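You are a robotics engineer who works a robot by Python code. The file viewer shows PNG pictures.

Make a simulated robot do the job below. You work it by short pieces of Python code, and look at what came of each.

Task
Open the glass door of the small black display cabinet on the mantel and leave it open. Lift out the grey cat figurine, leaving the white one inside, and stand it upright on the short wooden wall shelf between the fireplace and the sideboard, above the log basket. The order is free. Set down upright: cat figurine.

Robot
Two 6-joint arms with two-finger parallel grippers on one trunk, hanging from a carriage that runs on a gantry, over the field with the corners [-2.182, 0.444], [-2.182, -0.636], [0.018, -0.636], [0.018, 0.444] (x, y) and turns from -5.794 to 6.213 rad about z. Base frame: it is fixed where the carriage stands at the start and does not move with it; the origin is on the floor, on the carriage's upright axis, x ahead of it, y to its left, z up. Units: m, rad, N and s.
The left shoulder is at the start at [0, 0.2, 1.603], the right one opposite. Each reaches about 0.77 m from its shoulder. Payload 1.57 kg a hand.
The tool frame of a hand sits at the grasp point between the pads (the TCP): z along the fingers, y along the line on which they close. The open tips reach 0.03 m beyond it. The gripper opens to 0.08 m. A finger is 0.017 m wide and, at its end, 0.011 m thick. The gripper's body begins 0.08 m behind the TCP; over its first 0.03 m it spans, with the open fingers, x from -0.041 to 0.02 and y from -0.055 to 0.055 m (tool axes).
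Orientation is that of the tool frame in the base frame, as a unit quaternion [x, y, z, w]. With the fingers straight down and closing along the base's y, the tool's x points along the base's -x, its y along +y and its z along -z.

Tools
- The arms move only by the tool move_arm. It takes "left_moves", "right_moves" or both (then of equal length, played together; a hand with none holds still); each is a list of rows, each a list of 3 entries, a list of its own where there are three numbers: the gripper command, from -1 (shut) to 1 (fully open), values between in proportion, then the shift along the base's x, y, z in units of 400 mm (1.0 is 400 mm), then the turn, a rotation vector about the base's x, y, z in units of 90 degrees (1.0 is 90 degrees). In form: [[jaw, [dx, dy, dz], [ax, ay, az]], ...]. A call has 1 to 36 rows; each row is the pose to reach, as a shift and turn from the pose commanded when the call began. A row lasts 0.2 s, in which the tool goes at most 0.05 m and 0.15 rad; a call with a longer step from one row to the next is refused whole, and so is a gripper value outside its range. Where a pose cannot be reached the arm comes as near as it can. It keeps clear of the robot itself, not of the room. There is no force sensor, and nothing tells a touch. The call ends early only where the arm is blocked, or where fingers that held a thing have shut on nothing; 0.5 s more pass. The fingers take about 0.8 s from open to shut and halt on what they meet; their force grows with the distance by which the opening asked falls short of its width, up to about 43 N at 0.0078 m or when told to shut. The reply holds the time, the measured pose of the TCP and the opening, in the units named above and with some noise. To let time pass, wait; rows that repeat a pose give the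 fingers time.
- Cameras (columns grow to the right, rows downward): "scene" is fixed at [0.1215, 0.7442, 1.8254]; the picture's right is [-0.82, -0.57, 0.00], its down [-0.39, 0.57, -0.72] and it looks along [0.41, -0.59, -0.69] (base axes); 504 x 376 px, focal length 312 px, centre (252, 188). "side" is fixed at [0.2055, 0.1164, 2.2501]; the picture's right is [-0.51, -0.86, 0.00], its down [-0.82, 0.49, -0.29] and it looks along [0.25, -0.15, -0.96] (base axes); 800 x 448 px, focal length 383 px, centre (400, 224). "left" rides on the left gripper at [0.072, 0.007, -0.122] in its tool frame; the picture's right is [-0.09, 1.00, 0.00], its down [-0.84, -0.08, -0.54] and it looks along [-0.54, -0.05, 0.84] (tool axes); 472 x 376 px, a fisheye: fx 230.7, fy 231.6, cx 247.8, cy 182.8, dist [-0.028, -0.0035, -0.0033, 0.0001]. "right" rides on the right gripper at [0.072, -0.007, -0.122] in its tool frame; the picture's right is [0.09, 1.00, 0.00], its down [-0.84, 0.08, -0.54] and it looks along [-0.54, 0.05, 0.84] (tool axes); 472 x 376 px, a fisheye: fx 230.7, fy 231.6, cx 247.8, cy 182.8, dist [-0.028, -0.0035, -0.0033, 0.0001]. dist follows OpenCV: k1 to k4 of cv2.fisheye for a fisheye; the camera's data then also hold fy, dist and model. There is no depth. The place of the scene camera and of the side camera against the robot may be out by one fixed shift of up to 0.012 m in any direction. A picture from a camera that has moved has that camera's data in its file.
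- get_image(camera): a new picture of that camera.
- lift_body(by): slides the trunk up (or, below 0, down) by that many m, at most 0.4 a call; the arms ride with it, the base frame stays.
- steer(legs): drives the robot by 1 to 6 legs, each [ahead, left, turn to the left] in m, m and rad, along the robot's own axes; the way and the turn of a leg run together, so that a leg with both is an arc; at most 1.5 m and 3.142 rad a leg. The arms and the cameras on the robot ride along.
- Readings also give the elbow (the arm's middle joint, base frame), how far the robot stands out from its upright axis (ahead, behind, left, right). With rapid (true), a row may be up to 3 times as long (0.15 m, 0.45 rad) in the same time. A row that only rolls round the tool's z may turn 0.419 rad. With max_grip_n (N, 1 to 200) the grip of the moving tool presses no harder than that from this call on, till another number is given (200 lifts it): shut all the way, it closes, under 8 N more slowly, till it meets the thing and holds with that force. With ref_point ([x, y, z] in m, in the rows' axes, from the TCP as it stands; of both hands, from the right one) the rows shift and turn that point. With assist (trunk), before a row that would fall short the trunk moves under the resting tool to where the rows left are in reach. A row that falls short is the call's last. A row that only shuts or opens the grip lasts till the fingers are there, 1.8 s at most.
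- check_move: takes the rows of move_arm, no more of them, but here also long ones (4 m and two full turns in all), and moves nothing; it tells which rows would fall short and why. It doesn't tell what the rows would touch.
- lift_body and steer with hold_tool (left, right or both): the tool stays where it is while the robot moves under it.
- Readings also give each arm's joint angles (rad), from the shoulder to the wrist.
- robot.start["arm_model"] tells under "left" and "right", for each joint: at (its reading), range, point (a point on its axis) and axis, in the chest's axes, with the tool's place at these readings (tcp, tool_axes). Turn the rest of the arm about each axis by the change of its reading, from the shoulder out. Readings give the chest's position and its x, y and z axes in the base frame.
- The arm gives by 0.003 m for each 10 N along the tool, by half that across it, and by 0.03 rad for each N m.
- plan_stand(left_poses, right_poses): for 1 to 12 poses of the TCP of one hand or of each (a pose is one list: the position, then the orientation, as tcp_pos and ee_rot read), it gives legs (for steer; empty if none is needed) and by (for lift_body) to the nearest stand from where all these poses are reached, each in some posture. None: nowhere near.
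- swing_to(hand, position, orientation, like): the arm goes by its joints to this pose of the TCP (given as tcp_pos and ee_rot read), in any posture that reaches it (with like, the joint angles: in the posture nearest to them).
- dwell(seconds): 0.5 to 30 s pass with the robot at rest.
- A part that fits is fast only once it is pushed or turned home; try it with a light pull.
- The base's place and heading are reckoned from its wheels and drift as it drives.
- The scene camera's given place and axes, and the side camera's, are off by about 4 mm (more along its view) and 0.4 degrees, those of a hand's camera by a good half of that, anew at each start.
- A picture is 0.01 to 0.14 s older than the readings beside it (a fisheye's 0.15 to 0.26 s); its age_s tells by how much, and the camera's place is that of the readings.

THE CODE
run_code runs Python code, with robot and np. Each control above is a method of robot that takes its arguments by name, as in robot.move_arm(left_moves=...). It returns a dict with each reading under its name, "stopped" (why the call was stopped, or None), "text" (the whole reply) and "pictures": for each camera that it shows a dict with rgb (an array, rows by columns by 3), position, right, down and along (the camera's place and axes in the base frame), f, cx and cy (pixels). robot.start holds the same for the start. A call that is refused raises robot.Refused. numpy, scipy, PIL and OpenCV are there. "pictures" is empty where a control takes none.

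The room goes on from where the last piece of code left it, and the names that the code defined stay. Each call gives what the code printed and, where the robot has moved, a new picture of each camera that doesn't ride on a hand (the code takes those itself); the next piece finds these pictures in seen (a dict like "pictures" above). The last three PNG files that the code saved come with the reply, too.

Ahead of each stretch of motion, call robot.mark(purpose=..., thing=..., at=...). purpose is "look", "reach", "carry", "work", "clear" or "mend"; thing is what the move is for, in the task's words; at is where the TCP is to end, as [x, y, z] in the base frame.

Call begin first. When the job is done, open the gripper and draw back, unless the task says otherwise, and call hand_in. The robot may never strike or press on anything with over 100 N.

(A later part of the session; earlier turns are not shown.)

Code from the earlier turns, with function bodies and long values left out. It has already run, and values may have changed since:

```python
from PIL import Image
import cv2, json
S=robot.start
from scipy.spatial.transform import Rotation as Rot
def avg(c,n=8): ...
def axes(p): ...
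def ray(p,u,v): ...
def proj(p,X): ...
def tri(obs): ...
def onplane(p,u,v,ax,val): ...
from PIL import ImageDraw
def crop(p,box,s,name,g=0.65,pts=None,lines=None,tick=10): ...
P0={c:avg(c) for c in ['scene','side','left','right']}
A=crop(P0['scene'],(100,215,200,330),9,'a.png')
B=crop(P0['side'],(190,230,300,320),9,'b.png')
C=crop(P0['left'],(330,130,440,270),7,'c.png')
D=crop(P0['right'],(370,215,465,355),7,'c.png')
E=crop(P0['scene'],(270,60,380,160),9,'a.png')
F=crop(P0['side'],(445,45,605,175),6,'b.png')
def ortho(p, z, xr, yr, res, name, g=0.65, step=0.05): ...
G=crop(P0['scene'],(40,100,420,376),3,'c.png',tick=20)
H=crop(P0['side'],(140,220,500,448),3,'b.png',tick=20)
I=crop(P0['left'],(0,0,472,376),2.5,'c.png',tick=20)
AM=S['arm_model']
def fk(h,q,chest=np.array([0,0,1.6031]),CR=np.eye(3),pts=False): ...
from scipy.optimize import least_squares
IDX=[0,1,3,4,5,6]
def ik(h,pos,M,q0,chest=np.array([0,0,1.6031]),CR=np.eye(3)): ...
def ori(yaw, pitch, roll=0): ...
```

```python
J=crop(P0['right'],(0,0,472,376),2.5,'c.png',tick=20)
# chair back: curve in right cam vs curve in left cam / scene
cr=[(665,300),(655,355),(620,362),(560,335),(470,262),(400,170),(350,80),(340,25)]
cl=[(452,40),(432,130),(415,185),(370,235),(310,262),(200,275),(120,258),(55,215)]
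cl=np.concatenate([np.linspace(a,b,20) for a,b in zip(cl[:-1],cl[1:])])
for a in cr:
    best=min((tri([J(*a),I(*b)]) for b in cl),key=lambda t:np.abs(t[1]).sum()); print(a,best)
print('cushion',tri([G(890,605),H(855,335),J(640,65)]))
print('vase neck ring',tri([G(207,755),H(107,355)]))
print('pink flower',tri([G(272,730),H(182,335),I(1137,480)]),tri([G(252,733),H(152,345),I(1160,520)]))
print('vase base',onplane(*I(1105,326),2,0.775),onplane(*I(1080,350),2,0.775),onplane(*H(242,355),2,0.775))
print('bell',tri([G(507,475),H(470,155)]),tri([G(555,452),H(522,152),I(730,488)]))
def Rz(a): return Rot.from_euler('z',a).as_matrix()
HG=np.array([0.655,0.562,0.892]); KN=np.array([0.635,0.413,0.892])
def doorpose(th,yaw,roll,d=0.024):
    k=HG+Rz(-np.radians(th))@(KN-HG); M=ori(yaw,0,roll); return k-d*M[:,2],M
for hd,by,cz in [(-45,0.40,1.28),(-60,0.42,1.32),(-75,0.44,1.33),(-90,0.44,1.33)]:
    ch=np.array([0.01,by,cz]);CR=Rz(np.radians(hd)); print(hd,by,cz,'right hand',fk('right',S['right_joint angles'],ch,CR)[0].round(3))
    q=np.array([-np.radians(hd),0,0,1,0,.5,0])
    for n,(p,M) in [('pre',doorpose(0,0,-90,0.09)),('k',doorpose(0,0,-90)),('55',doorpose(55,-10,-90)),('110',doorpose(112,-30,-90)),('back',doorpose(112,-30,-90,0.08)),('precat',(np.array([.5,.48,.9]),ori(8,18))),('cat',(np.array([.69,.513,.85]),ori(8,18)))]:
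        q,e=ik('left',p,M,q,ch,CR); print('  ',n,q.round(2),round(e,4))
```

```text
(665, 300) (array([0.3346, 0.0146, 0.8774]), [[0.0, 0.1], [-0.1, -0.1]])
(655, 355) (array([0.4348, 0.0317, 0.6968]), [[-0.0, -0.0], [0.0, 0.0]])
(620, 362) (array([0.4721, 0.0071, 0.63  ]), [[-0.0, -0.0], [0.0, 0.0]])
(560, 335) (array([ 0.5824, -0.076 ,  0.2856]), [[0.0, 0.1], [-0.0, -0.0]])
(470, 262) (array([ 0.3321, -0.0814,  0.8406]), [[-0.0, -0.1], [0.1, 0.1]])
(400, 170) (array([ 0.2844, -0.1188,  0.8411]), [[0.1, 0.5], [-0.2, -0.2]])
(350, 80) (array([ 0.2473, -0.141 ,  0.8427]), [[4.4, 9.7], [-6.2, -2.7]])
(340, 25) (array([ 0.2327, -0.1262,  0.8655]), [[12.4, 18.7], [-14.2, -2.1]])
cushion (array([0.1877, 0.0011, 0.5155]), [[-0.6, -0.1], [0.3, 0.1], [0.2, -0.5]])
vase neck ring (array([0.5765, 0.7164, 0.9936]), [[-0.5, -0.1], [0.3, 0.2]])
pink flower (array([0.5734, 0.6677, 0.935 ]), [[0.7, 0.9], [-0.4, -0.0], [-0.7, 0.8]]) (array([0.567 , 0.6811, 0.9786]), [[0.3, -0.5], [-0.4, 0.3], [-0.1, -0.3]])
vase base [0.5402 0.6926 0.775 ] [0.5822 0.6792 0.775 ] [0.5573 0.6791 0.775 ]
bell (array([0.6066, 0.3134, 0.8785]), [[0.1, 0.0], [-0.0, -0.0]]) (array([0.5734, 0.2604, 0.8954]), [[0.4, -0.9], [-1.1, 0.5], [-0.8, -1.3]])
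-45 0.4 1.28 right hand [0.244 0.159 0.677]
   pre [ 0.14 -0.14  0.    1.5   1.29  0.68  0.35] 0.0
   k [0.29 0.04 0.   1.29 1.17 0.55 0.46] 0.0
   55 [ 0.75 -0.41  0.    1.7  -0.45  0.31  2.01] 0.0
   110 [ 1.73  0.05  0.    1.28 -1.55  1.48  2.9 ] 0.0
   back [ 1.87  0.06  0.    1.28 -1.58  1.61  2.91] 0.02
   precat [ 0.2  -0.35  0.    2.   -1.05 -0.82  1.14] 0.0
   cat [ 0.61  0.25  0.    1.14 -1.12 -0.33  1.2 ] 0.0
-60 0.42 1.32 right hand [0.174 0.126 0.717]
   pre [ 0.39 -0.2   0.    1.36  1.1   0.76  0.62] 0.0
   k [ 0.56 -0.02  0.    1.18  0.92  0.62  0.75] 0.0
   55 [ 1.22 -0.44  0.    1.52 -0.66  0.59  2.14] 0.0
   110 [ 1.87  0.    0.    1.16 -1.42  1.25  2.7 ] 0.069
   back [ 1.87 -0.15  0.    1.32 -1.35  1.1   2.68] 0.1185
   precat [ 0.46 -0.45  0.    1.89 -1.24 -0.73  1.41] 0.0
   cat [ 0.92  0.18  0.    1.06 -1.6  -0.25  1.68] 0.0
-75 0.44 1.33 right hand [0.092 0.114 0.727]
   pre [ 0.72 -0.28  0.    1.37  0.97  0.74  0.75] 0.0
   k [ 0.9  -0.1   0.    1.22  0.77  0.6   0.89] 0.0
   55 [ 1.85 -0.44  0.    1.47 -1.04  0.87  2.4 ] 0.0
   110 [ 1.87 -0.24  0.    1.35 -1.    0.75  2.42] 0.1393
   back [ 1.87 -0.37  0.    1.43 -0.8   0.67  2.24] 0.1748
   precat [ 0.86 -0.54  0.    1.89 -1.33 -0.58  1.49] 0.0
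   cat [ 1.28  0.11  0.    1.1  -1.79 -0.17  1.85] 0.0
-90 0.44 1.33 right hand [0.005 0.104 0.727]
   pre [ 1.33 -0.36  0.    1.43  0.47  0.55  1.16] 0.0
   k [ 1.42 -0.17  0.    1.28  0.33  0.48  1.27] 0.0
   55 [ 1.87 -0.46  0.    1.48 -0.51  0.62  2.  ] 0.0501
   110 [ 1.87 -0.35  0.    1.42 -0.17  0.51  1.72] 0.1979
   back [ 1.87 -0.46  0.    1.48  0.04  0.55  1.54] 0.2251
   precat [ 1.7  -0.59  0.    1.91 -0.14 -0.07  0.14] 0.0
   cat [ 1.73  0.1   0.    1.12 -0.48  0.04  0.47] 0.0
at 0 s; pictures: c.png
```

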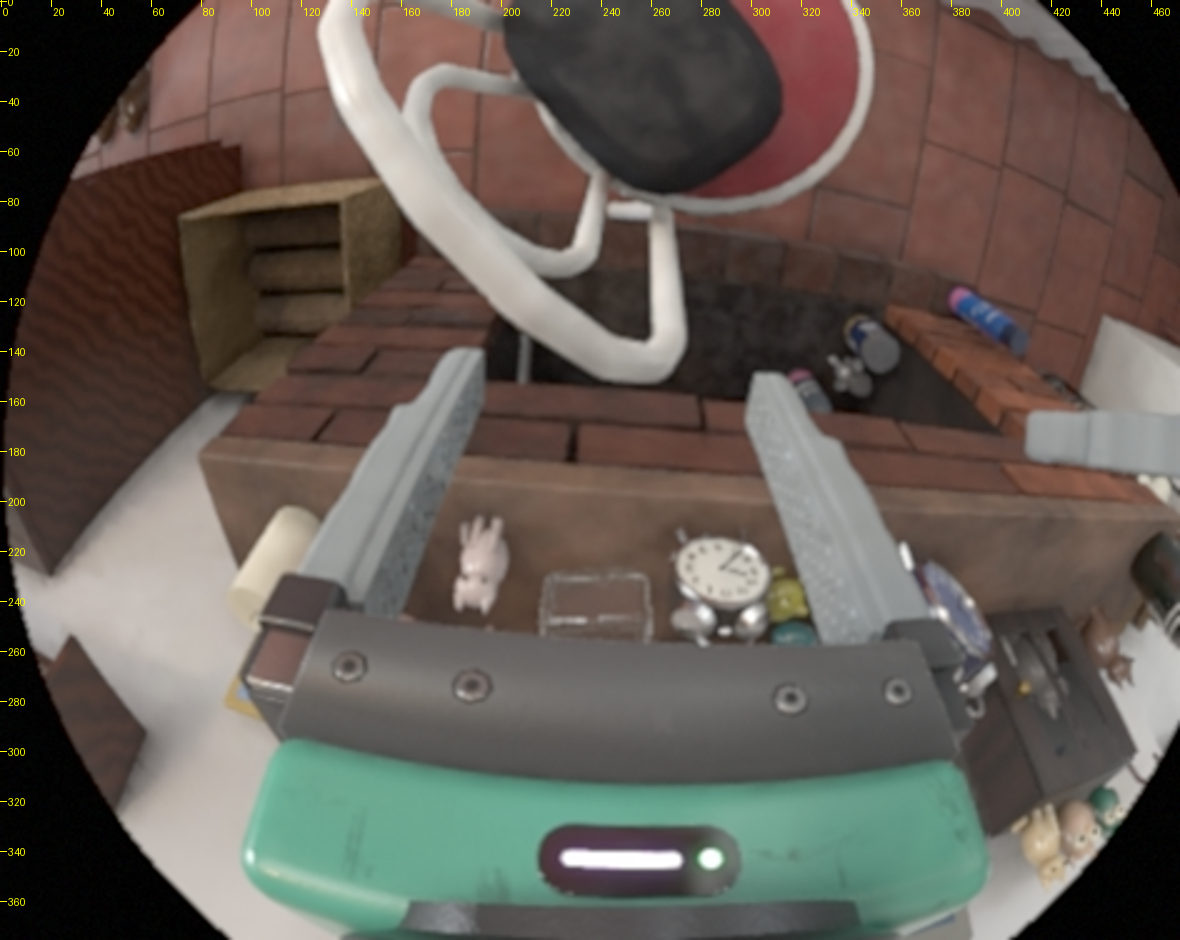

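```python
for hd,by,cz in [(-35,0.385,1.25),(-35,0.385,1.27)]:
    ch=np.array([0.008,by,cz]);CR=Rz(np.radians(hd)); print(hd,by,cz,'right hand',fk('right',S['right_joint angles'],ch,CR)[0].round(3))
    q=np.array([-np.radians(hd),0,0,1.3,1.5,-.6,0])
    for n,(p,M) in [('pre',doorpose(0,-25,-90,0.09))]+[(t,doorpose(t,-25,-90)) for t in (0,25,50,75,105)]+[('back',doorpose(105,-25,-90,0.07)),('mid',(np.array([.45,.56,.89]),ori(-10,10,-45))),('precat',(np.array([.5,.49,.89]),ori(5,20))),('cat',(np.array([.69,.513,.85]),ori(5,20)))]:
        q,e=ik('left',p,M,q,ch,CR); print('  ',n,p.round(3),q.round(2),round(e,4))
print('sideboard back corner',tri([E(425,600),F(530,490)]))
K=crop(P0['scene'],(290,40,450,240),5,'a.png',tick=20)
L=crop(P0['side'],(480,60,700,260),5,'b.png',tick=20)
```

```text
-35 0.385 1.25 right hand [0.281 0.188 0.647]
   pre [0.553 0.451 0.892] [ 0.6  -0.12  0.    1.61  1.76 -0.43 -0.2 ] 0.0
   0 [0.613 0.423 0.892] [ 0.51  0.08  0.    1.38  1.88 -0.35 -0.33] 0.0
   25 [0.552 0.446 0.892] [ 0.58 -0.13  0.    1.61  1.77 -0.41 -0.22] 0.0
   50 [0.506 0.492 0.892] [ 0.82 -0.26  0.    1.73  1.7  -0.65 -0.17] 0.0
   75 [0.484 0.553 0.892] [ 1.15 -0.27  0.    1.74  1.64 -0.96 -0.12] 0.0043
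   105 [0.495 0.63  0.892] [ 1.28 -0.17  0.    1.67  1.61 -0.96 -0.08] 0.0341
   back [0.453 0.649 0.892] [ 1.37 -0.28  0.    1.77  1.6  -0.96 -0.09] 0.0561
   mid [0.45 0.56 0.89] [ 1.04 -0.49  0.    2.04  1.3  -0.62 -0.57] 0.0
   precat [0.5  0.49 0.89] [ 0.18 -0.29  0.    2.07 -0.74 -0.76  0.78] 0.0
   cat [0.69  0.513 0.85 ] [ 0.46  0.32  0.    1.19 -0.65 -0.37  0.7 ] 0.0
-35 0.385 1.27 right hand [0.281 0.188 0.667]
   pre [0.553 0.451 0.892] [ 0.6  -0.11  0.    1.5   1.93 -0.46 -0.4 ] 0.0
   0 [0.613 0.423 0.892] [ 0.51  0.1   0.    1.26  2.1  -0.39 -0.57] 0.0
   25 [0.552 0.446 0.892] [ 0.58 -0.11  0.    1.51  1.95 -0.44 -0.42] 0.0
   50 [0.506 0.492 0.892] [ 0.82 -0.25  0.    1.63  1.81 -0.67 -0.3 ] 0.0
   75 [0.484 0.553 0.892] [ 1.14 -0.25  0.    1.64  1.69 -0.96 -0.22] 0.0051
   105 [0.495 0.63  0.892] [ 1.28 -0.16  0.    1.58  1.64 -0.96 -0.16] 0.0347
   back [0.453 0.649 0.892] [ 1.37 -0.27  0.    1.69  1.63 -0.96 -0.16] 0.0565
   mid [0.45 0.56 0.89] [ 1.04 -0.48  0.    1.95  1.41 -0.6  -0.71] 0.0
   precat [0.5  0.49 0.89] [ 0.18 -0.29  0.    1.99 -0.81 -0.7   0.87] 0.0
   cat [0.69  0.513 0.85 ] [ 0.46  0.34  0.    1.07 -0.84 -0.3   0.9 ] 0.0
sideboard back corner (array([ 0.7057, -0.8389,  0.7737]), [[3.9, 1.1], [-4.2, -3.6]])
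at 0 s; pictures: a.png, b.png
```

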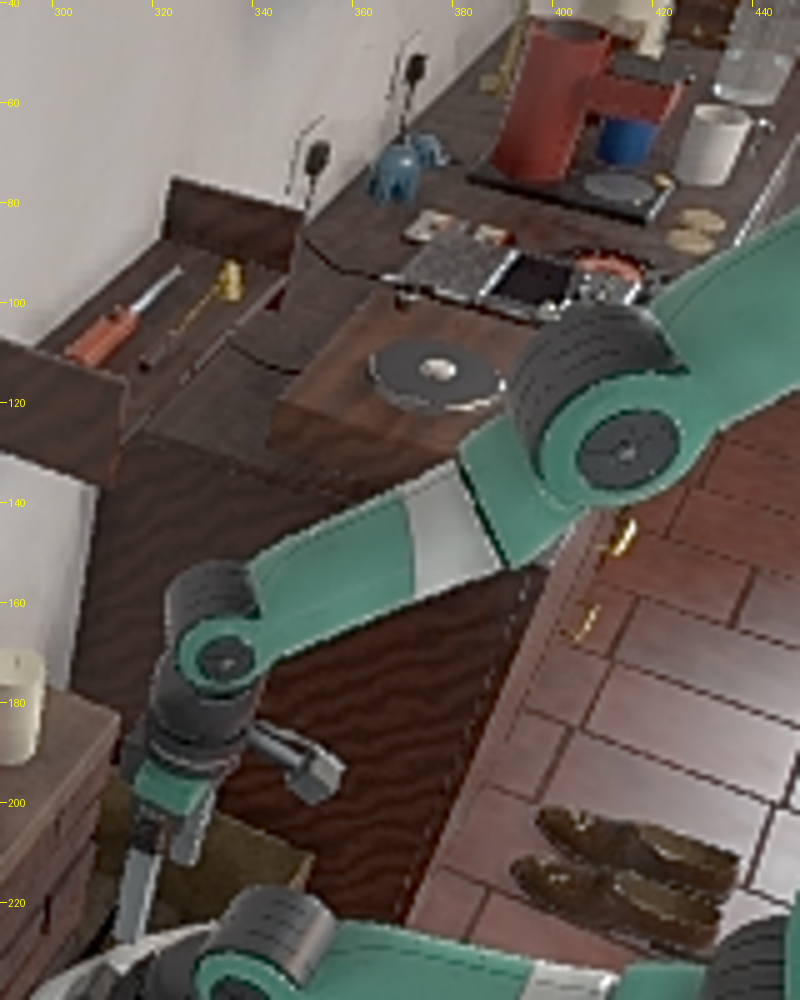

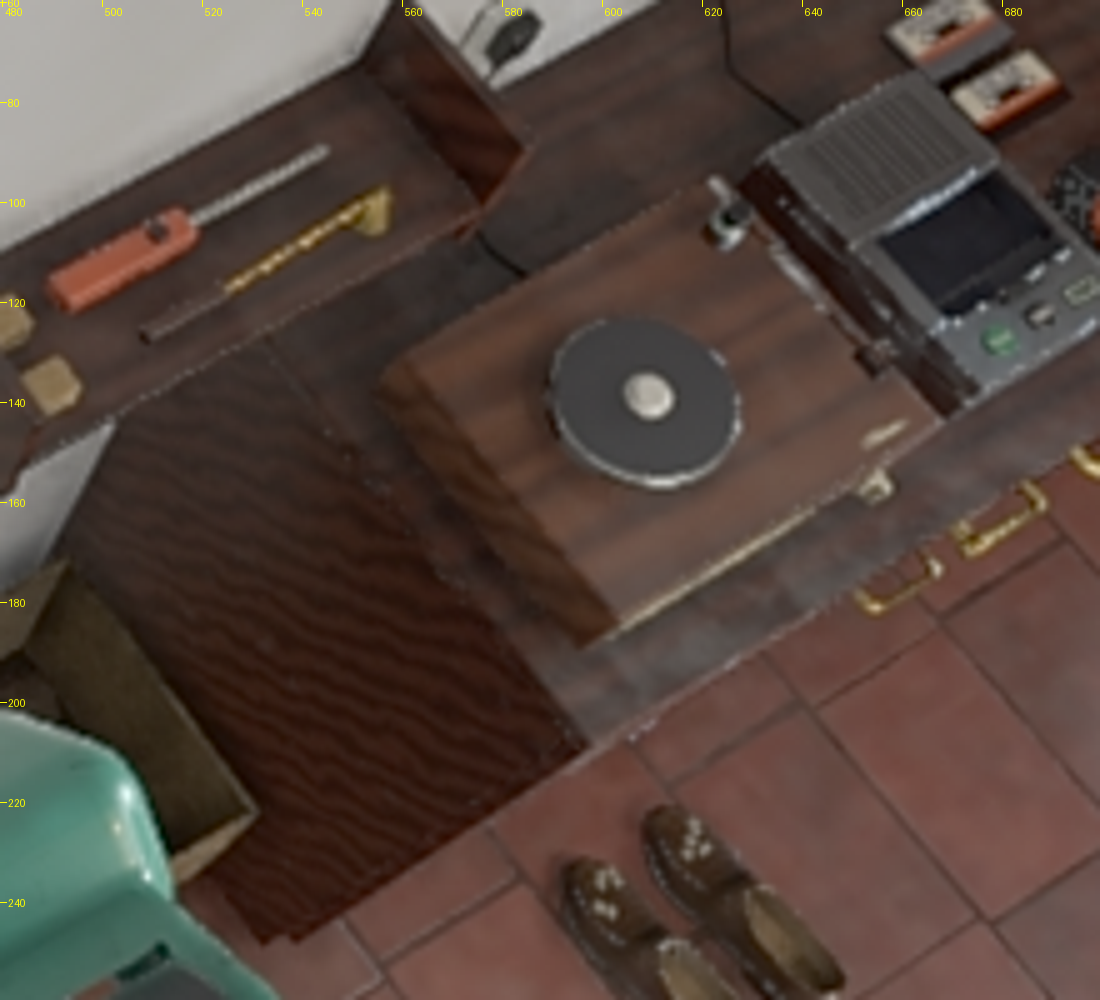

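```python
def doorpose(th,yaw,pitch,roll=-90,d=0.023):
    k=HG+Rz(-np.radians(th))@(KN-HG); M=ori(yaw,pitch,roll); return k-d*M[:,2],M
def armpts(h,q,ch,CR):
    p,M,J_=fk(h,q,ch,CR,pts=True); ks=[J_[1],J_[3],J_[4],J_[5],p]
    return np.concatenate([np.linspace(a,b,8) for a,b in zip(ks[:-1],ks[1:])]+[[p+M@[0.08,0,-0.13]]])
for hd,by,cz,pt in [(-20,0.435,1.2,10),(-25,0.435,1.18,10),(-25,0.435,1.21,12),(-30,0.435,1.2,10)]:
    ch=np.array([0.010,by,cz]);CR=Rz(np.radians(hd)); print(hd,by,cz,'right hand',fk('right',S['right_joint angles'],ch,CR)[0].round(3))
    RP=armpts('right',S['right_joint angles'],ch,CR)
    q=np.array([-np.radians(hd),0,0,1.3,0,-.6,-1.5])
    for n,(p,M) in [('pre',doorpose(0,-12,pt,d=0.09))]+[(t,doorpose(t,-12-8*t/105,pt)) for t in (0,25,50,75,105)]+[('back',doorpose(105,-18,pt,d=0.06)),('mid',(np.array([.45,.56,.89]),ori(-10,12,-45))),('precat',(np.array([.53,.495,.89]),ori(4,18))),('cat',(np.array([.69,.513,.85]),ori(4,18)))]:
        q,e=ik('left',p,M,q,ch,CR); LP=armpts('left',q,ch,CR)
        print('  ',n,p.round(3),q.round(2),round(e,4),np.linalg.norm(LP[:,None]-RP[None],axis=2).min().round(3))
print('turntable',tri([K(438,370),L(650,395)]),'sideboard corner',tri([K(532,565),L(590,748)]))
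```

```text
-20 0.435 1.2 right hand [0.324 0.315 0.597]
   pre [0.548 0.431 0.908] [-0.17  0.08  0.    1.82 -0.57 -0.59  2.11] 0.0 0.15
   0 [0.613 0.418 0.896] [-0.11  0.29  0.    1.49 -0.59 -0.46  2.16] 0.0 0.183
   25 [0.552 0.441 0.896] [-0.11  0.07  0.    1.79 -0.45 -0.51  2.01] 0.0 0.15
   50 [0.506 0.488 0.896] [ 0.02 -0.13  0.    2.01 -0.12 -0.49  1.69] 0.0 0.166
   75 [0.484 0.55  0.896] [ 0.32 -0.24  0.    2.11  0.55 -0.55  1.04] 0.0 0.219
   105 [0.495 0.628 0.896] [ 0.72 -0.14  0.    2.02  1.03 -0.86  0.59] 0.0 0.298
   back [0.46  0.638 0.902] [ 0.81 -0.25  0.    2.15  1.05 -0.91  0.58] 0.0 0.303
   mid [0.45 0.56 0.89] [ 0.19 -0.37  0.    2.21  0.04 -0.48  0.75] 0.0 0.218
   precat [0.53  0.495 0.89 ] [-0.19  0.05  0.    1.92 -0.75 -0.93  0.72] 0.0 0.182
   cat [0.69  0.513 0.85 ] [ 0.05  0.53  0.    1.02 -0.86 -0.47  0.92] 0.0 0.241
-25 0.435 1.18 right hand [0.313 0.289 0.577]
   pre [0.548 0.431 0.908] [-0.09  0.05  0.    1.96 -0.51 -0.68  2.04] 0.0 0.183
   0 [0.613 0.418 0.896] [-0.03  0.24  0.    1.65 -0.5  -0.55  2.05] 0.0 0.211
   25 [0.552 0.441 0.896] [-0.03  0.02  0.    1.93 -0.4  -0.6   1.94] 0.0 0.184
   50 [0.506 0.488 0.896] [ 0.11 -0.18  0.    2.14 -0.1  -0.57  1.66] 0.0 0.201
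   75 [0.484 0.55  0.896] [ 0.44 -0.28  0.    2.23  0.54 -0.63  1.06] 0.0 0.252
   105 [0.495 0.628 0.896] [ 0.86 -0.17  0.    2.14  1.01 -0.95  0.65] 0.0 0.331
   back [0.46  0.638 0.902] [ 0.94 -0.29  0.    2.25  1.05 -0.96  0.62] 0.0047 0.328
   mid [0.45 0.56 0.89] [ 0.31 -0.42  0.    2.33  0.09 -0.55  0.7 ] 0.0 0.246
   precat [0.53  0.495 0.89 ] [-0.1  -0.    0.    2.04 -0.71 -0.96  0.66] 0.0048 0.216
   cat [0.69  0.513 0.85 ] [ 0.14  0.45  0.    1.25 -0.68 -0.57  0.72] 0.0 0.27
-25 0.435 1.21 right hand [0.313 0.289 0.607]
   pre [0.549 0.431 0.911] [-0.09  0.04  0.    1.88 -0.54 -0.64  2.08] 0.0 0.169
   0 [0.613 0.418 0.897] [-0.03  0.23  0.    1.56 -0.54 -0.51  2.11] 0.0 0.199
   25 [0.552 0.441 0.897] [-0.03  0.02  0.    1.85 -0.43 -0.55  1.99] 0.0 0.17
   50 [0.506 0.488 0.897] [ 0.11 -0.19  0.    2.06 -0.11 -0.51  1.67] 0.0 0.188
   75 [0.484 0.55  0.897] [ 0.44 -0.29  0.    2.14  0.58 -0.58  1.  ] 0.0 0.243
   105 [0.495 0.628 0.897] [ 0.86 -0.18  0.    2.05  1.03 -0.92  0.58] 0.0 0.323
   back [0.46  0.638 0.904] [ 0.95 -0.29  0.    2.17  1.06 -0.96  0.55] 0.0017 0.325
   mid [0.45 0.56 0.89] [ 0.31 -0.43  0.    2.21  0.12 -0.42  0.67] 0.0 0.242
   precat [0.53  0.495 0.89 ] [-0.11 -0.01  0.    1.95 -0.77 -0.91  0.76] 0.0 0.209
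   cat [0.69  0.513 0.85 ] [ 0.14  0.46  0.    1.11 -0.84 -0.48  0.9 ] 0.0 0.264
-30 0.435 1.2 right hand [0.299 0.263 0.597]
   pre [0.548 0.431 0.908] [-0.01 -0.03  0.    1.95 -0.57 -0.62  2.11] 0.0 0.192
   0 [0.613 0.418 0.896] [ 0.06  0.17  0.    1.66 -0.55 -0.5   2.11] 0.0 0.223
   25 [0.552 0.441 0.896] [ 0.06 -0.05  0.    1.92 -0.44 -0.53  2.  ] 0.0 0.196
   50 [0.506 0.488 0.896] [ 0.21 -0.25  0.    2.12 -0.09 -0.47  1.65] 0.0 0.216
   75 [0.484 0.55  0.896] [ 0.58 -0.35  0.    2.19  0.7  -0.58  0.89] 0.0 0.27
   105 [0.495 0.628 0.896] [ 1.02 -0.22  0.    2.09  1.12 -0.96  0.51] 0.0001 0.336
   back [0.46  0.638 0.902] [ 1.1  -0.34  0.    2.2   1.15 -0.96  0.48] 0.0073 0.321
   mid [0.45 0.56 0.89] [ 0.45 -0.49  0.    2.28  0.22 -0.44  0.56] 0.0 0.268
   precat [0.53  0.495 0.89 ] [-0.03 -0.06  0.    2.05 -0.75 -0.95  0.72] 0.0 0.239
   cat [0.69  0.513 0.85 ] [ 0.23  0.39  0.    1.27 -0.72 -0.54  0.76] 0.0 0.29
turntable (array([ 0.4437, -1.0115,  0.8729]), [[-0.3, -0.1], [0.3, 0.3]]) sideboard corner (array([ 0.2443, -0.8339,  0.7816]), [[1.5, 0.3], [-1.5, -1.4]])
at 0 s; pictures: none, as the robot has not moved
```

```python
def leg(cur,tx,ty,th):
    x,y,h=cur; d=th-h; s=1 if abs(d)<1e-6 else np.sin(d/2)/(d/2)
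    v=Rz(-(h+d/2))@np.array([tx-x,ty-y,0])/s
    return [float(v[0]),float(v[1]),float(d)]
robot.mark(purpose="reach",thing="knob of the glass door of the display cabinet",at=[0.613,0.418,0.896])
lg=leg(S['robot x, y, heading'],0.006,0.433,np.radians(-27)); print(lg)
r=robot.steer(legs=[lg]); print(r['text'])
```

```text
[-0.09549188864045385, 0.4257844933903978, -0.47023889803846897]
time_s: 2.8
left_tcp_pos: [0.3836, 0.4638, 0.9998]
left_ee_rot: [0.227, 0.942, -0.057, 0.24]
left_opening: 0.08
left_joint angles: [0.0, -0.117, 0.0, 1.389, 0.0, -0.771, 0.0]
left_elbow: [0.096, 0.6108, 1.298]
right_tcp_pos: [0.3031, 0.2751, 0.9998]
right_ee_rot: [0.235, 0.972, 0.001, 0.0]
right_opening: 0.08
right_joint angles: [-0.525, 0.674, 0.0, 0.286, 0.0, -0.96, 0.525]
right_elbow: [0.1323, 0.2661, 1.3886]
trunk travel left (down, up): [-0.603, 0.033]
robot x, y, heading: [0.0022, 0.4352, -0.476]
stands out: [0.386, 0.094, 0.263, 0.286]
chest position: [0.0067, 0.4335, 1.603]
chest axes: [[0.8896, -0.4567, 0.0], [0.4567, 0.8896, 0.0], [0.0, 0.0, 1.0]]
at 3 s; pictures: scene, side
```

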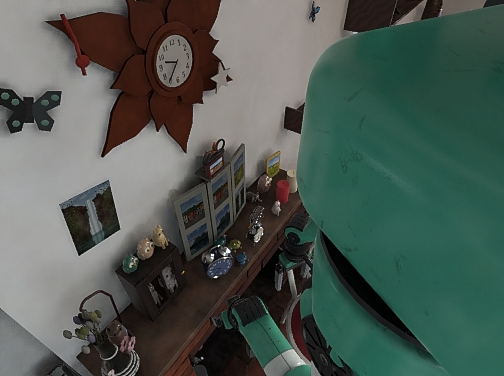

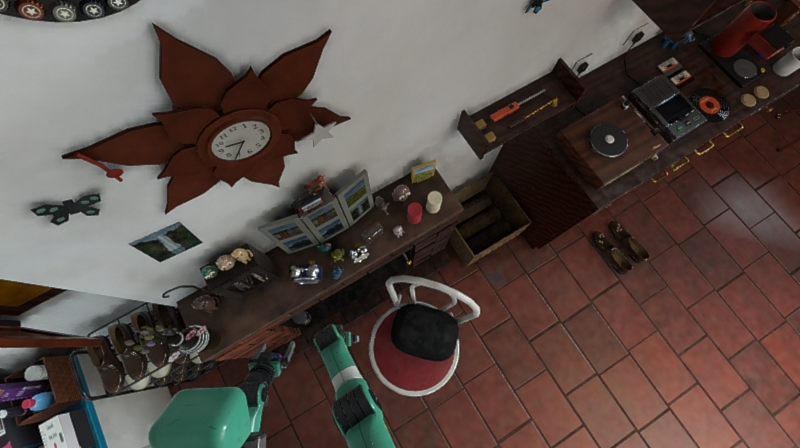

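```python
R_=r
P1={c:avg(c) for c in ['left','right']}
def boxl(x0,x1,y0,y1,z0,z1):
    c=[np.array([x,y,z]) for x in (x0,x1) for y in (y0,y1) for z in (z0,z1)]
    return [(c[i],c[j]) for i in range(8) for j in range(i) if bin(i^j).count('1')==1]
crop(P1['left'],(0,0,472,376),2.5,'a.png',tick=20,pts=[KN],lines=boxl(.65,.74,.396,.562,.775,1.005))
crop(P1['right'],(0,0,472,376),2.5,'b.png',tick=20,pts=[KN],lines=boxl(.65,.74,.396,.562,.775,1.005))
A1=crop(P1['left'],(260,130,400,260),7,'c.png')
```

```text
at 3 s; pictures: a.png, b.png, c.png
```

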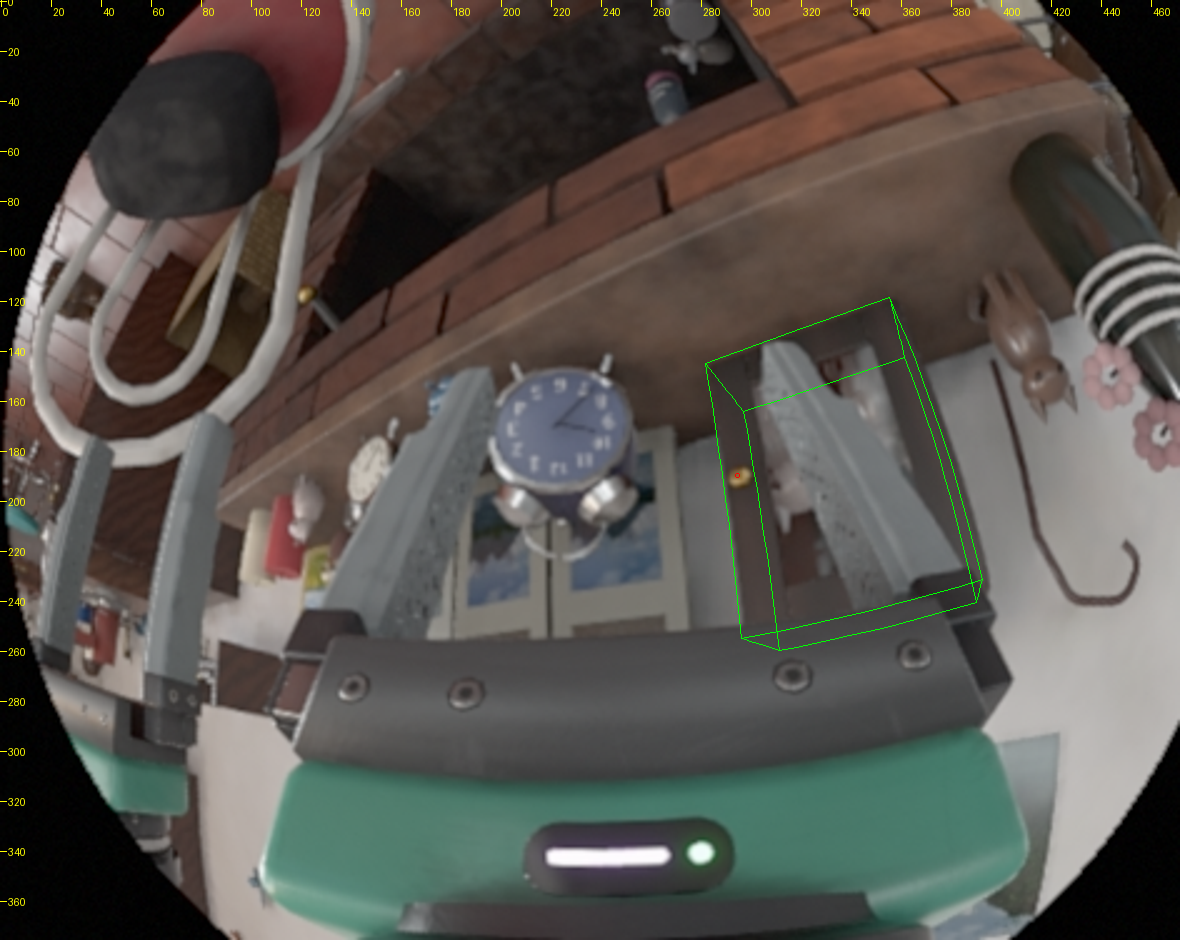

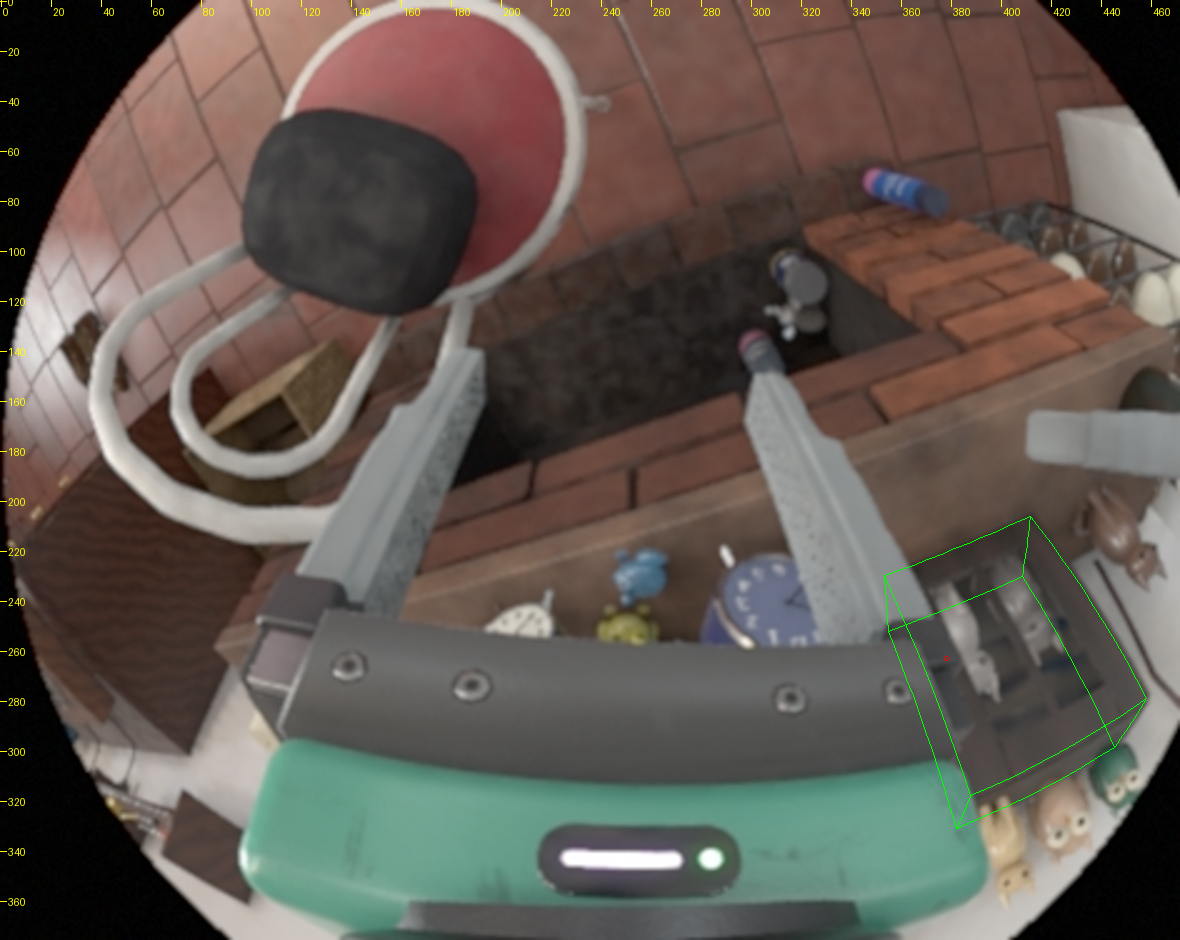

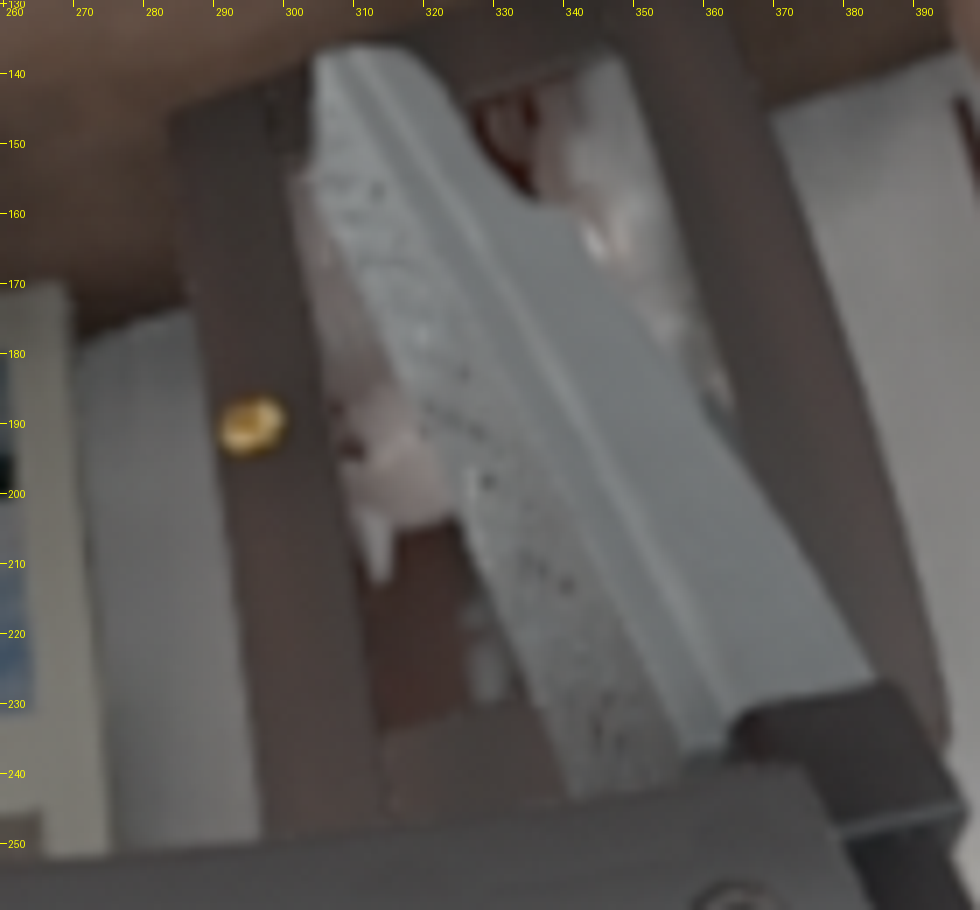

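```python
def cur(n=6):
    rs=[robot.get_image(camera='left') for i in range(n)]
    p=np.mean([r['left_tcp_pos'] for r in rs],0); M=Rot.from_quat([r['left_ee_rot'] for r in rs]).mean().as_matrix()
    return p,M,rs[-1]
def jaw(w): return float(np.clip(w/0.04-1,-1,1))
def mkrows(path,p0,M0):
    rows=[]; pp,MM=p0,M0; ms=ma=0
    for p,M,j in path:
        rows.append([float(j),((p-p0)/0.4).tolist(),(Rot.from_matrix(M@M0.T).as_rotvec()/(np.pi/2)).tolist()])
        ms=max(ms,np.linalg.norm(p-pp)); ma=max(ma,Rot.from_matrix(M@MM.T).magnitude()); pp,MM=p,M
    print('rows',len(rows),'max step',round(ms,4),round(ma,3))
    return rows
def ease(n):
    t=np.arange(1,n+1)/n; return 0.35*t+0.65*(3*t**2-2*t**3)
def slerp(M0,M1,s): return Rot.from_rotvec(s*Rot.from_matrix(M1@M0.T).as_rotvec()).as_matrix()@M0
p0,M0,rr=cur(); print(p0,rr['text'])
ch=np.array(R_['chest position']); CR=np.array(R_['chest axes']).T
DZ=0.383
pt,Mt=doorpose(0,-10,8,d=0.09); pt=pt+[0,0,DZ]
q0=np.array(R_['left_joint angles'])
q1,e=ik('left',pt,Mt,[0,0,0,1.8,-.5,-.6,2.1],ch,CR); print(q1.round(2),e)
path=[]
for s in ease(17):
    p,M=fk('left',q0+(q1-q0)*s,ch,CR); path.append((p,Rot.from_matrix(M).as_matrix(),jaw(0.08-0.04*s)))
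RP=armpts('right',R_['right_joint angles'],ch,CR)
print([np.linalg.norm(armpts('left',q0+(q1-q0)*s,ch,CR)[:,None]-RP[None],axis=2).min().round(3) for s in np.linspace(0,1,8)])
print(np.array([p for p,_,_ in path]).round(3))
rows=mkrows(path,p0,M0)
print(robot.check_move(left_moves=rows)['text'])
print('seat',onplane(seen['side'],413,350,2,0.46),onplane(seen['side'],369,350,2,0.46))
```

```text
Traceback (most recent call last):
  File "code11", line 17, in <module>
    p0,M0,rr=cur(); print(p0,rr['text'])
             ~~~^^
  File "code11", line 4, in cur
    p=np.mean([r['left_tcp_pos'] for r in rs],0); M=Rot.from_quat([r['left_ee_rot'] for r in rs]).mean().as_matrix()
               ~^^^^^^^^^^^^^^^^
KeyError: 'left_tcp_pos'
at 3 s; pictures: none, as the robot has not moved
```

```python
g=robot.get_image(camera='left'); print(g.keys(),g['text'])
for i in range(3):
    g=robot.get_image(camera='left')['pictures']['left']; print(g['position'],g['along'])
def cur():
    return np.array(R_['left_tcp_pos']),Rot.from_quat(R_['left_ee_rot']).as_matrix()
p0,M0=cur()
print('cam in tool',M0.T@(P1['left']['position']-p0), M0.T@axes(P1['left']))
ch=np.array(R_['chest position']); CR=np.array(R_['chest axes']).T
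print(fk('left',R_['left_joint angles'],ch,CR)[0],p0)
DZ=0.383
pt,Mt=doorpose(0,-10,8,d=0.09); pt=pt+[0,0,DZ]
q0=np.array(R_['left_joint angles'])
q1,e=ik('left',pt,Mt,[0,0,0,1.8,-.5,-.6,2.1],ch,CR); print(q1.round(2),e)
path=[]
for s in ease(17):
    p,M=fk('left',q0+(q1-q0)*s,ch,CR); path.append((p,Rot.from_matrix(M).as_matrix(),jaw(0.08-0.04*s)))
RP=armpts('right',R_['right_joint angles'],ch,CR)
print([np.linalg.norm(armpts('left',q0+(q1-q0)*s,ch,CR)[:,None]-RP[None],axis=2).min().round(3) for s in np.linspace(0,1,8)])
print(np.array([p for p,_,_ in path]).round(3))
rows=mkrows(path,p0,M0)
print(robot.check_move(left_moves=rows)['text'])
print('seat',onplane(seen['side'],413,350,2,0.46),onplane(seen['side'],369,350,2,0.46))
```

```text
dict_keys(['stopped', 'text', 'taken', 'pictures']) taken
[0.2785 0.5259 1.0722] [ 0.7571 -0.4445 -0.4787]
[0.2785 0.5259 1.0722] [ 0.7571 -0.4445 -0.4787]
[0.2785 0.5259 1.0722] [ 0.7571 -0.4445 -0.4787]
cam in tool [ 0.07240182  0.00757287 -0.12183927] [[-0.09215421 -0.83603158 -0.54088705]
 [ 0.99574205 -0.07610897 -0.05201146]
 [ 0.00231686 -0.54337705  0.83948556]]
[0.38316985 0.4645462  0.99976715] [0.3836 0.4638 0.9998]
[-0.08  0.    0.    1.79 -0.84 -0.52  2.39] 4.0154801241375286e-14
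[np.float64(0.205), np.float64(0.198), np.float64(0.176), np.float64(0.165), np.float64(0.152), np.float64(0.144), np.float64(0.144), np.float64(0.162)]
[[0.39  0.464 1.005]
 [0.4   0.463 1.013]
 [0.412 0.462 1.024]
 [0.427 0.461 1.037]
 [0.442 0.459 1.053]
 [0.457 0.456 1.071]
 [0.472 0.454 1.091]
 [0.487 0.451 1.113]
 [0.5   0.448 1.137]
 [0.512 0.445 1.161]
 [0.522 0.442 1.184]
 [0.53  0.438 1.207]
 [0.536 0.436 1.229]
 [0.541 0.433 1.248]
 [0.544 0.431 1.265]
 [0.546 0.43  1.278]
 [0.547 0.428 1.288]]
rows 17 max step 0.027 0.159
every row is in reach
seat [0.1458 0.0848 0.46  ] [0.2458 0.2525 0.46  ]
at 3 s; pictures: scene, side
```

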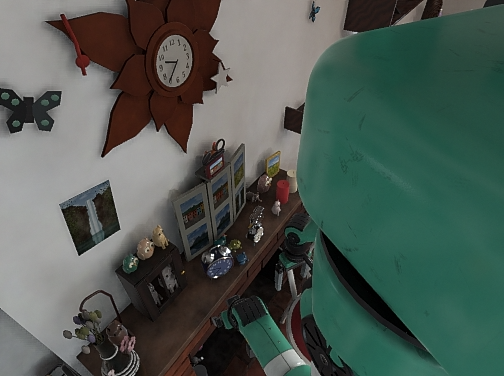

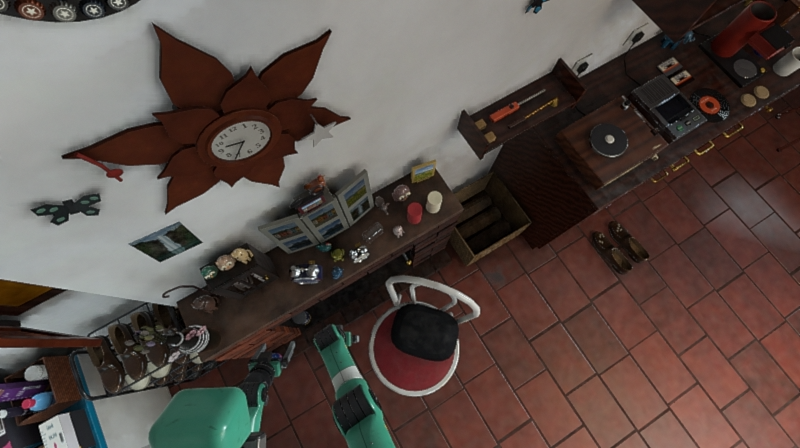

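```python
path=[]
for s in ease(19):
    p,M=fk('left',q0+(q1-q0)*s,ch,CR); path.append((p,Rot.from_matrix(M).as_matrix(),jaw(0.08-0.04*s)))
rows=mkrows(path,p0,M0)
R_=robot.move_arm(left_moves=rows); print(R_['text'])
if R_['stopped'] is None:
    R_=robot.lift_body(by=-DZ); print(R_['text'])
    P2=avg('left')
    crop(P2,(0,0,472,376),2.5,'a.png',tick=20,pts=[KN],lines=boxl(.65,.74,.396,.562,.775,1.005))
    A2=crop(P2,(110,10,390,260),4,'b.png',tick=20)
```

```text
rows 19 max step 0.0241 0.143
time_s: 7.0
left_tcp_pos: [0.5465, 0.4281, 1.2884]
left_ee_rot: [-0.485, 0.577, -0.501, 0.425]
left_opening: 0.0411
left_joint angles: [-0.091, 0.003, 0.0, 1.787, -0.853, -0.531, 2.405]
left_elbow: [0.1265, 0.5932, 1.3008]
right_tcp_pos: [0.3031, 0.2755, 0.9998]
right_ee_rot: [0.235, 0.972, 0.001, 0.0]
right_opening: 0.08
right_joint angles: [-0.525, 0.674, 0.0, 0.284, 0.0, -0.958, 0.525]
right_elbow: [0.1304, 0.2647, 1.388]
left joints allow a turn about the tool's z of: [5.411, -0.524]
trunk travel left (down, up): [-0.603, 0.033]
robot x, y, heading: [0.0022, 0.4356, -0.476]
stands out: [0.518, 0.094, 0.268, 0.286]
chest position: [0.0067, 0.4339, 1.603]
chest axes: [[0.8896, -0.4568, 0.0], [0.4568, 0.8896, 0.0], [0.0, 0.0, 1.0]]
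time_s: 11.8
left_tcp_pos: [0.5474, 0.4287, 0.9072]
left_ee_rot: [-0.484, 0.577, -0.502, 0.426]
left_opening: 0.0411
left_joint angles: [-0.089, 0.005, 0.0, 1.792, -0.848, -0.532, 2.396]
left_elbow: [0.1272, 0.5934, 0.9162]
right_tcp_pos: [0.305, 0.276, 0.6176]
right_ee_rot: [0.235, 0.972, 0.001, 0.0]
right_opening: 0.08
right_joint angles: [-0.524, 0.675, 0.0, 0.286, 0.0, -0.96, 0.524]
right_elbow: [0.1318, 0.2667, 1.0048]
trunk travel left (down, up): [-0.22, 0.416]
robot x, y, heading: [0.0023, 0.4356, -0.476]
stands out: [0.518, 0.094, 0.268, 0.286]
chest position: [0.0069, 0.433, 1.2191]
chest axes: [[0.8896, -0.4568, 0.0], [0.4568, 0.8896, 0.0], [0.0, 0.0, 1.0]]
at 12 s; pictures: scene, side, a.png, b.png
```

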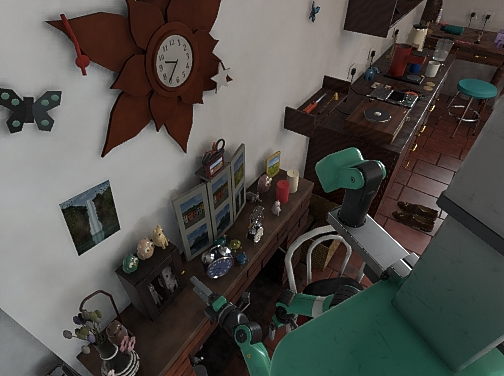

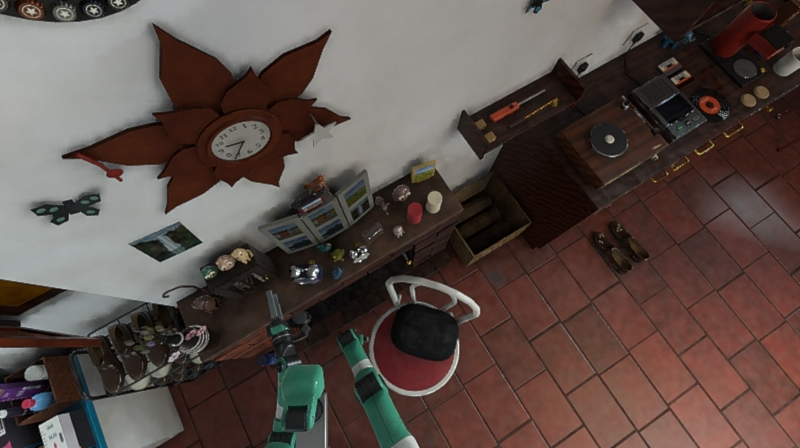

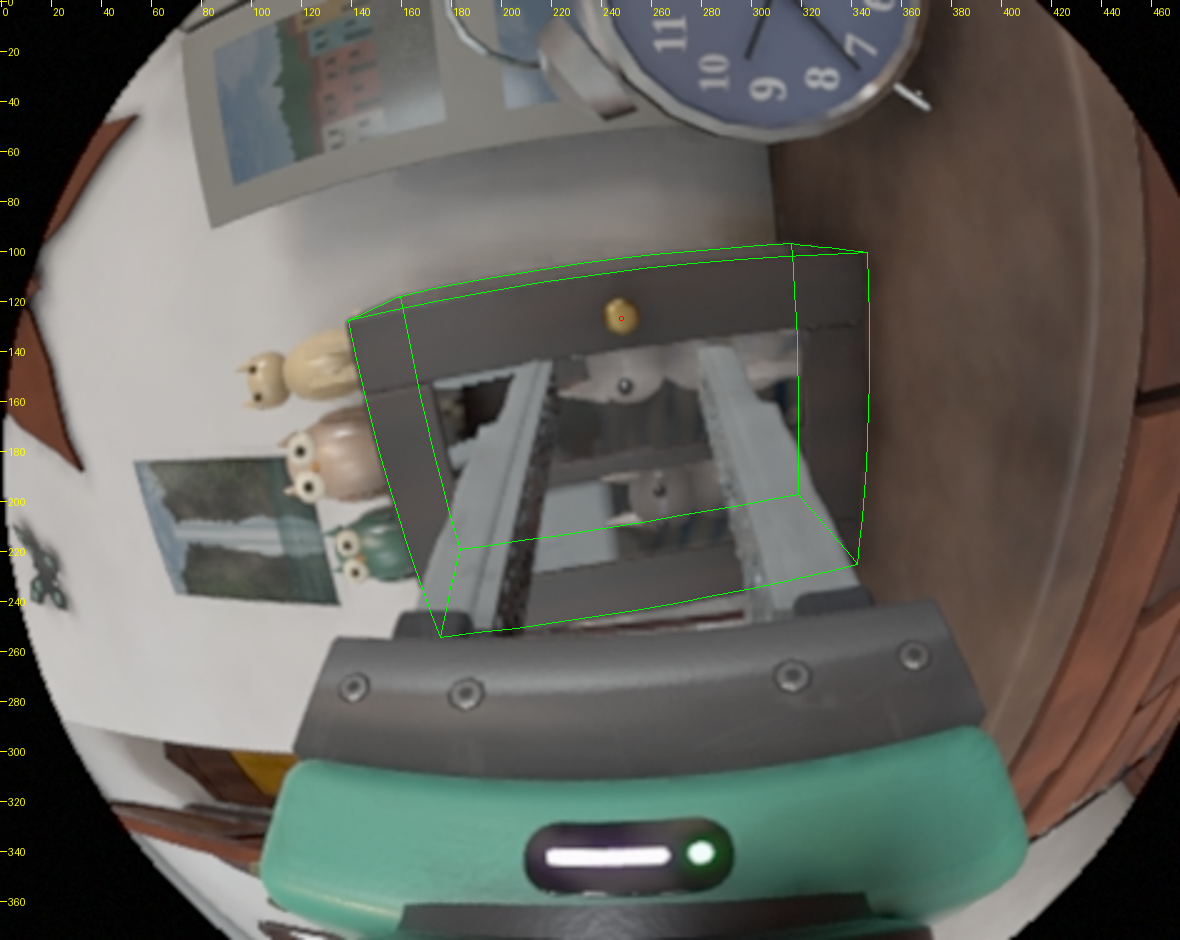

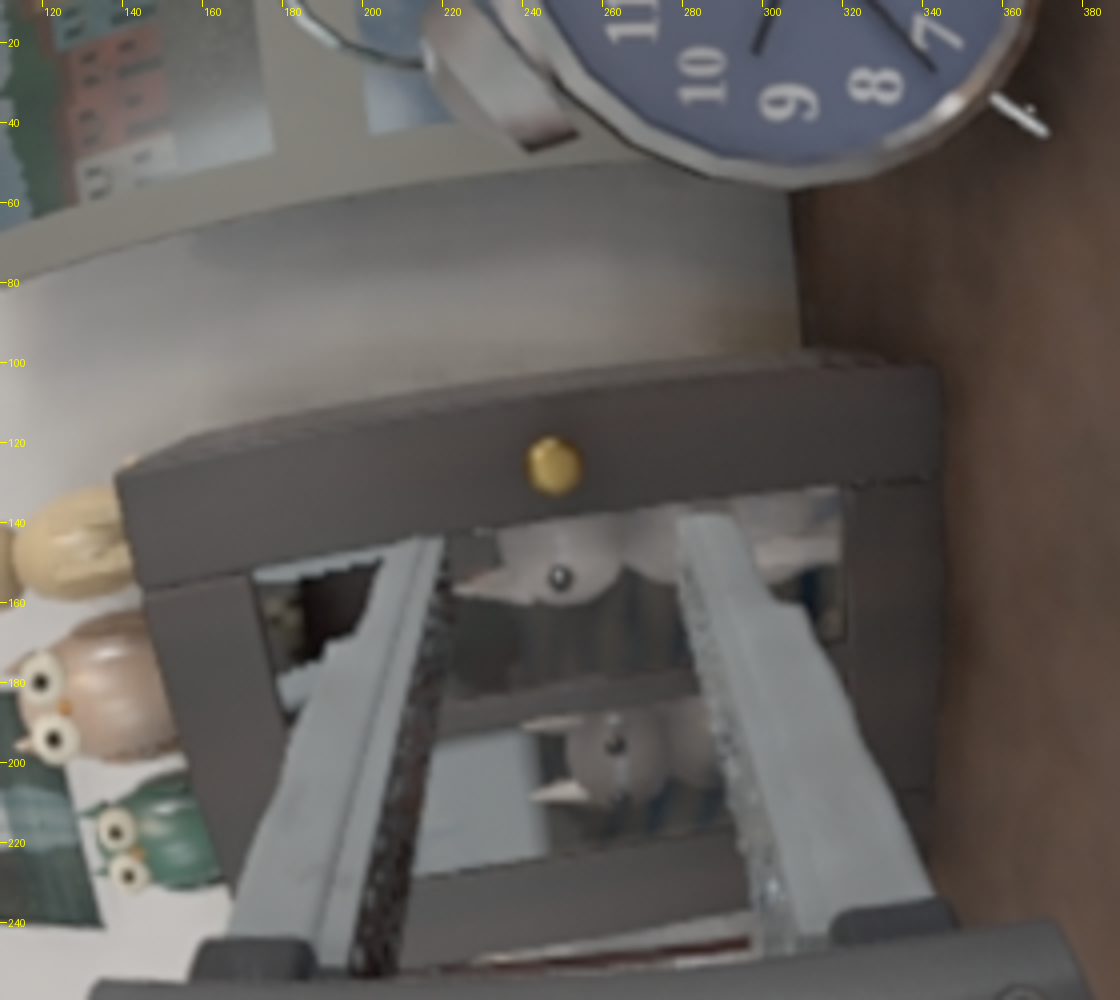

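```python
print('knob hand',tri([A1(251,426),A2(554,465)]))
print('knob all',tri([A1(251,426),A2(554,465),A(747,517),B(690,433),D(278,422)]))
print('door bot right',tri([A1(165,112),A2(937,365)]),tri([A1(165,112),A2(937,365),A(792,622),B(805,425)]))
print('door top right',tri([A2(115,473),D(332,722),B(603,313)]))
print('win bot right',tri([A1(288,178),A2(838,487)]))
print('win top right',tri([A1(380,730),A2(252,570)]))
for n,o in [('tl',A2(252,570)),('bl',A2(838,487)),('hinge edge',A2(600,938)),('hinge edge',A2(740,912)),('win left',A2(600,850)),('free edge',A2(554,392)),('hinge edge1',A1(800,200)),('hinge edge1',A1(900,520)),('free edge1',A1(215,430)),('clock',A2(1045,132))]:
    print(n,onplane(*o,0,0.65))
print('clock foot',onplane(*A2(1045,132),2,0.777))
p0,M0=cur()
fl=[]
for sg in (-1,1):
    for a,b in boxl(-.0085,.0085,sg*0.0205,sg*0.0315,0,0.03): fl.append((p0+M0@a,p0+M0@b))
crop(P2,(180,110,330,220),7,'a.png',lines=fl)
```

```text
knob hand (array([0.6393, 0.4127, 0.8916]), [[-0.0, 0.0], [0.0, 0.0]])
knob all (array([0.6356, 0.4129, 0.8924]), [[-0.6, -0.4], [-0.3, 0.9], [-0.2, 0.1], [0.1, 0.1], [-0.3, 0.5]])
door bot right (array([0.6545, 0.3969, 0.775 ]), [[-0.0, 0.5], [0.9, 0.4]]) (array([0.651 , 0.3963, 0.7766]), [[-0.8, 0.4], [1.1, 0.1], [-0.2, -0.1], [-0.4, 0.1]])
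door top right (array([0.6539, 0.3971, 1.0068]), [[0.5, 0.9], [-0.8, 0.9], [0.2, 0.6]])
win bot right (array([0.6573, 0.4305, 0.8096]), [[0.0, -0.2], [-0.2, -0.1]])
win top right (array([0.6543, 0.4302, 0.974 ]), [[-0.1, 0.1], [0.2, 0.2]])
tl [0.65   0.429  0.9731]
bl [0.65   0.429  0.8125]
hinge edge [0.65   0.5641 0.8933]
hinge edge [0.65   0.5644 0.8463]
win left [0.65   0.5304 0.8902]
free edge [0.65   0.3955 0.8883]
hinge edge1 [0.65   0.5669 0.8721]
hinge edge1 [0.65   0.5663 0.9595]
free edge1 [0.65   0.3991 0.8843]
clock [0.65   0.3222 0.7308]
clock foot [0.5907 0.3361 0.777 ]
at 12 s; pictures: a.png
```

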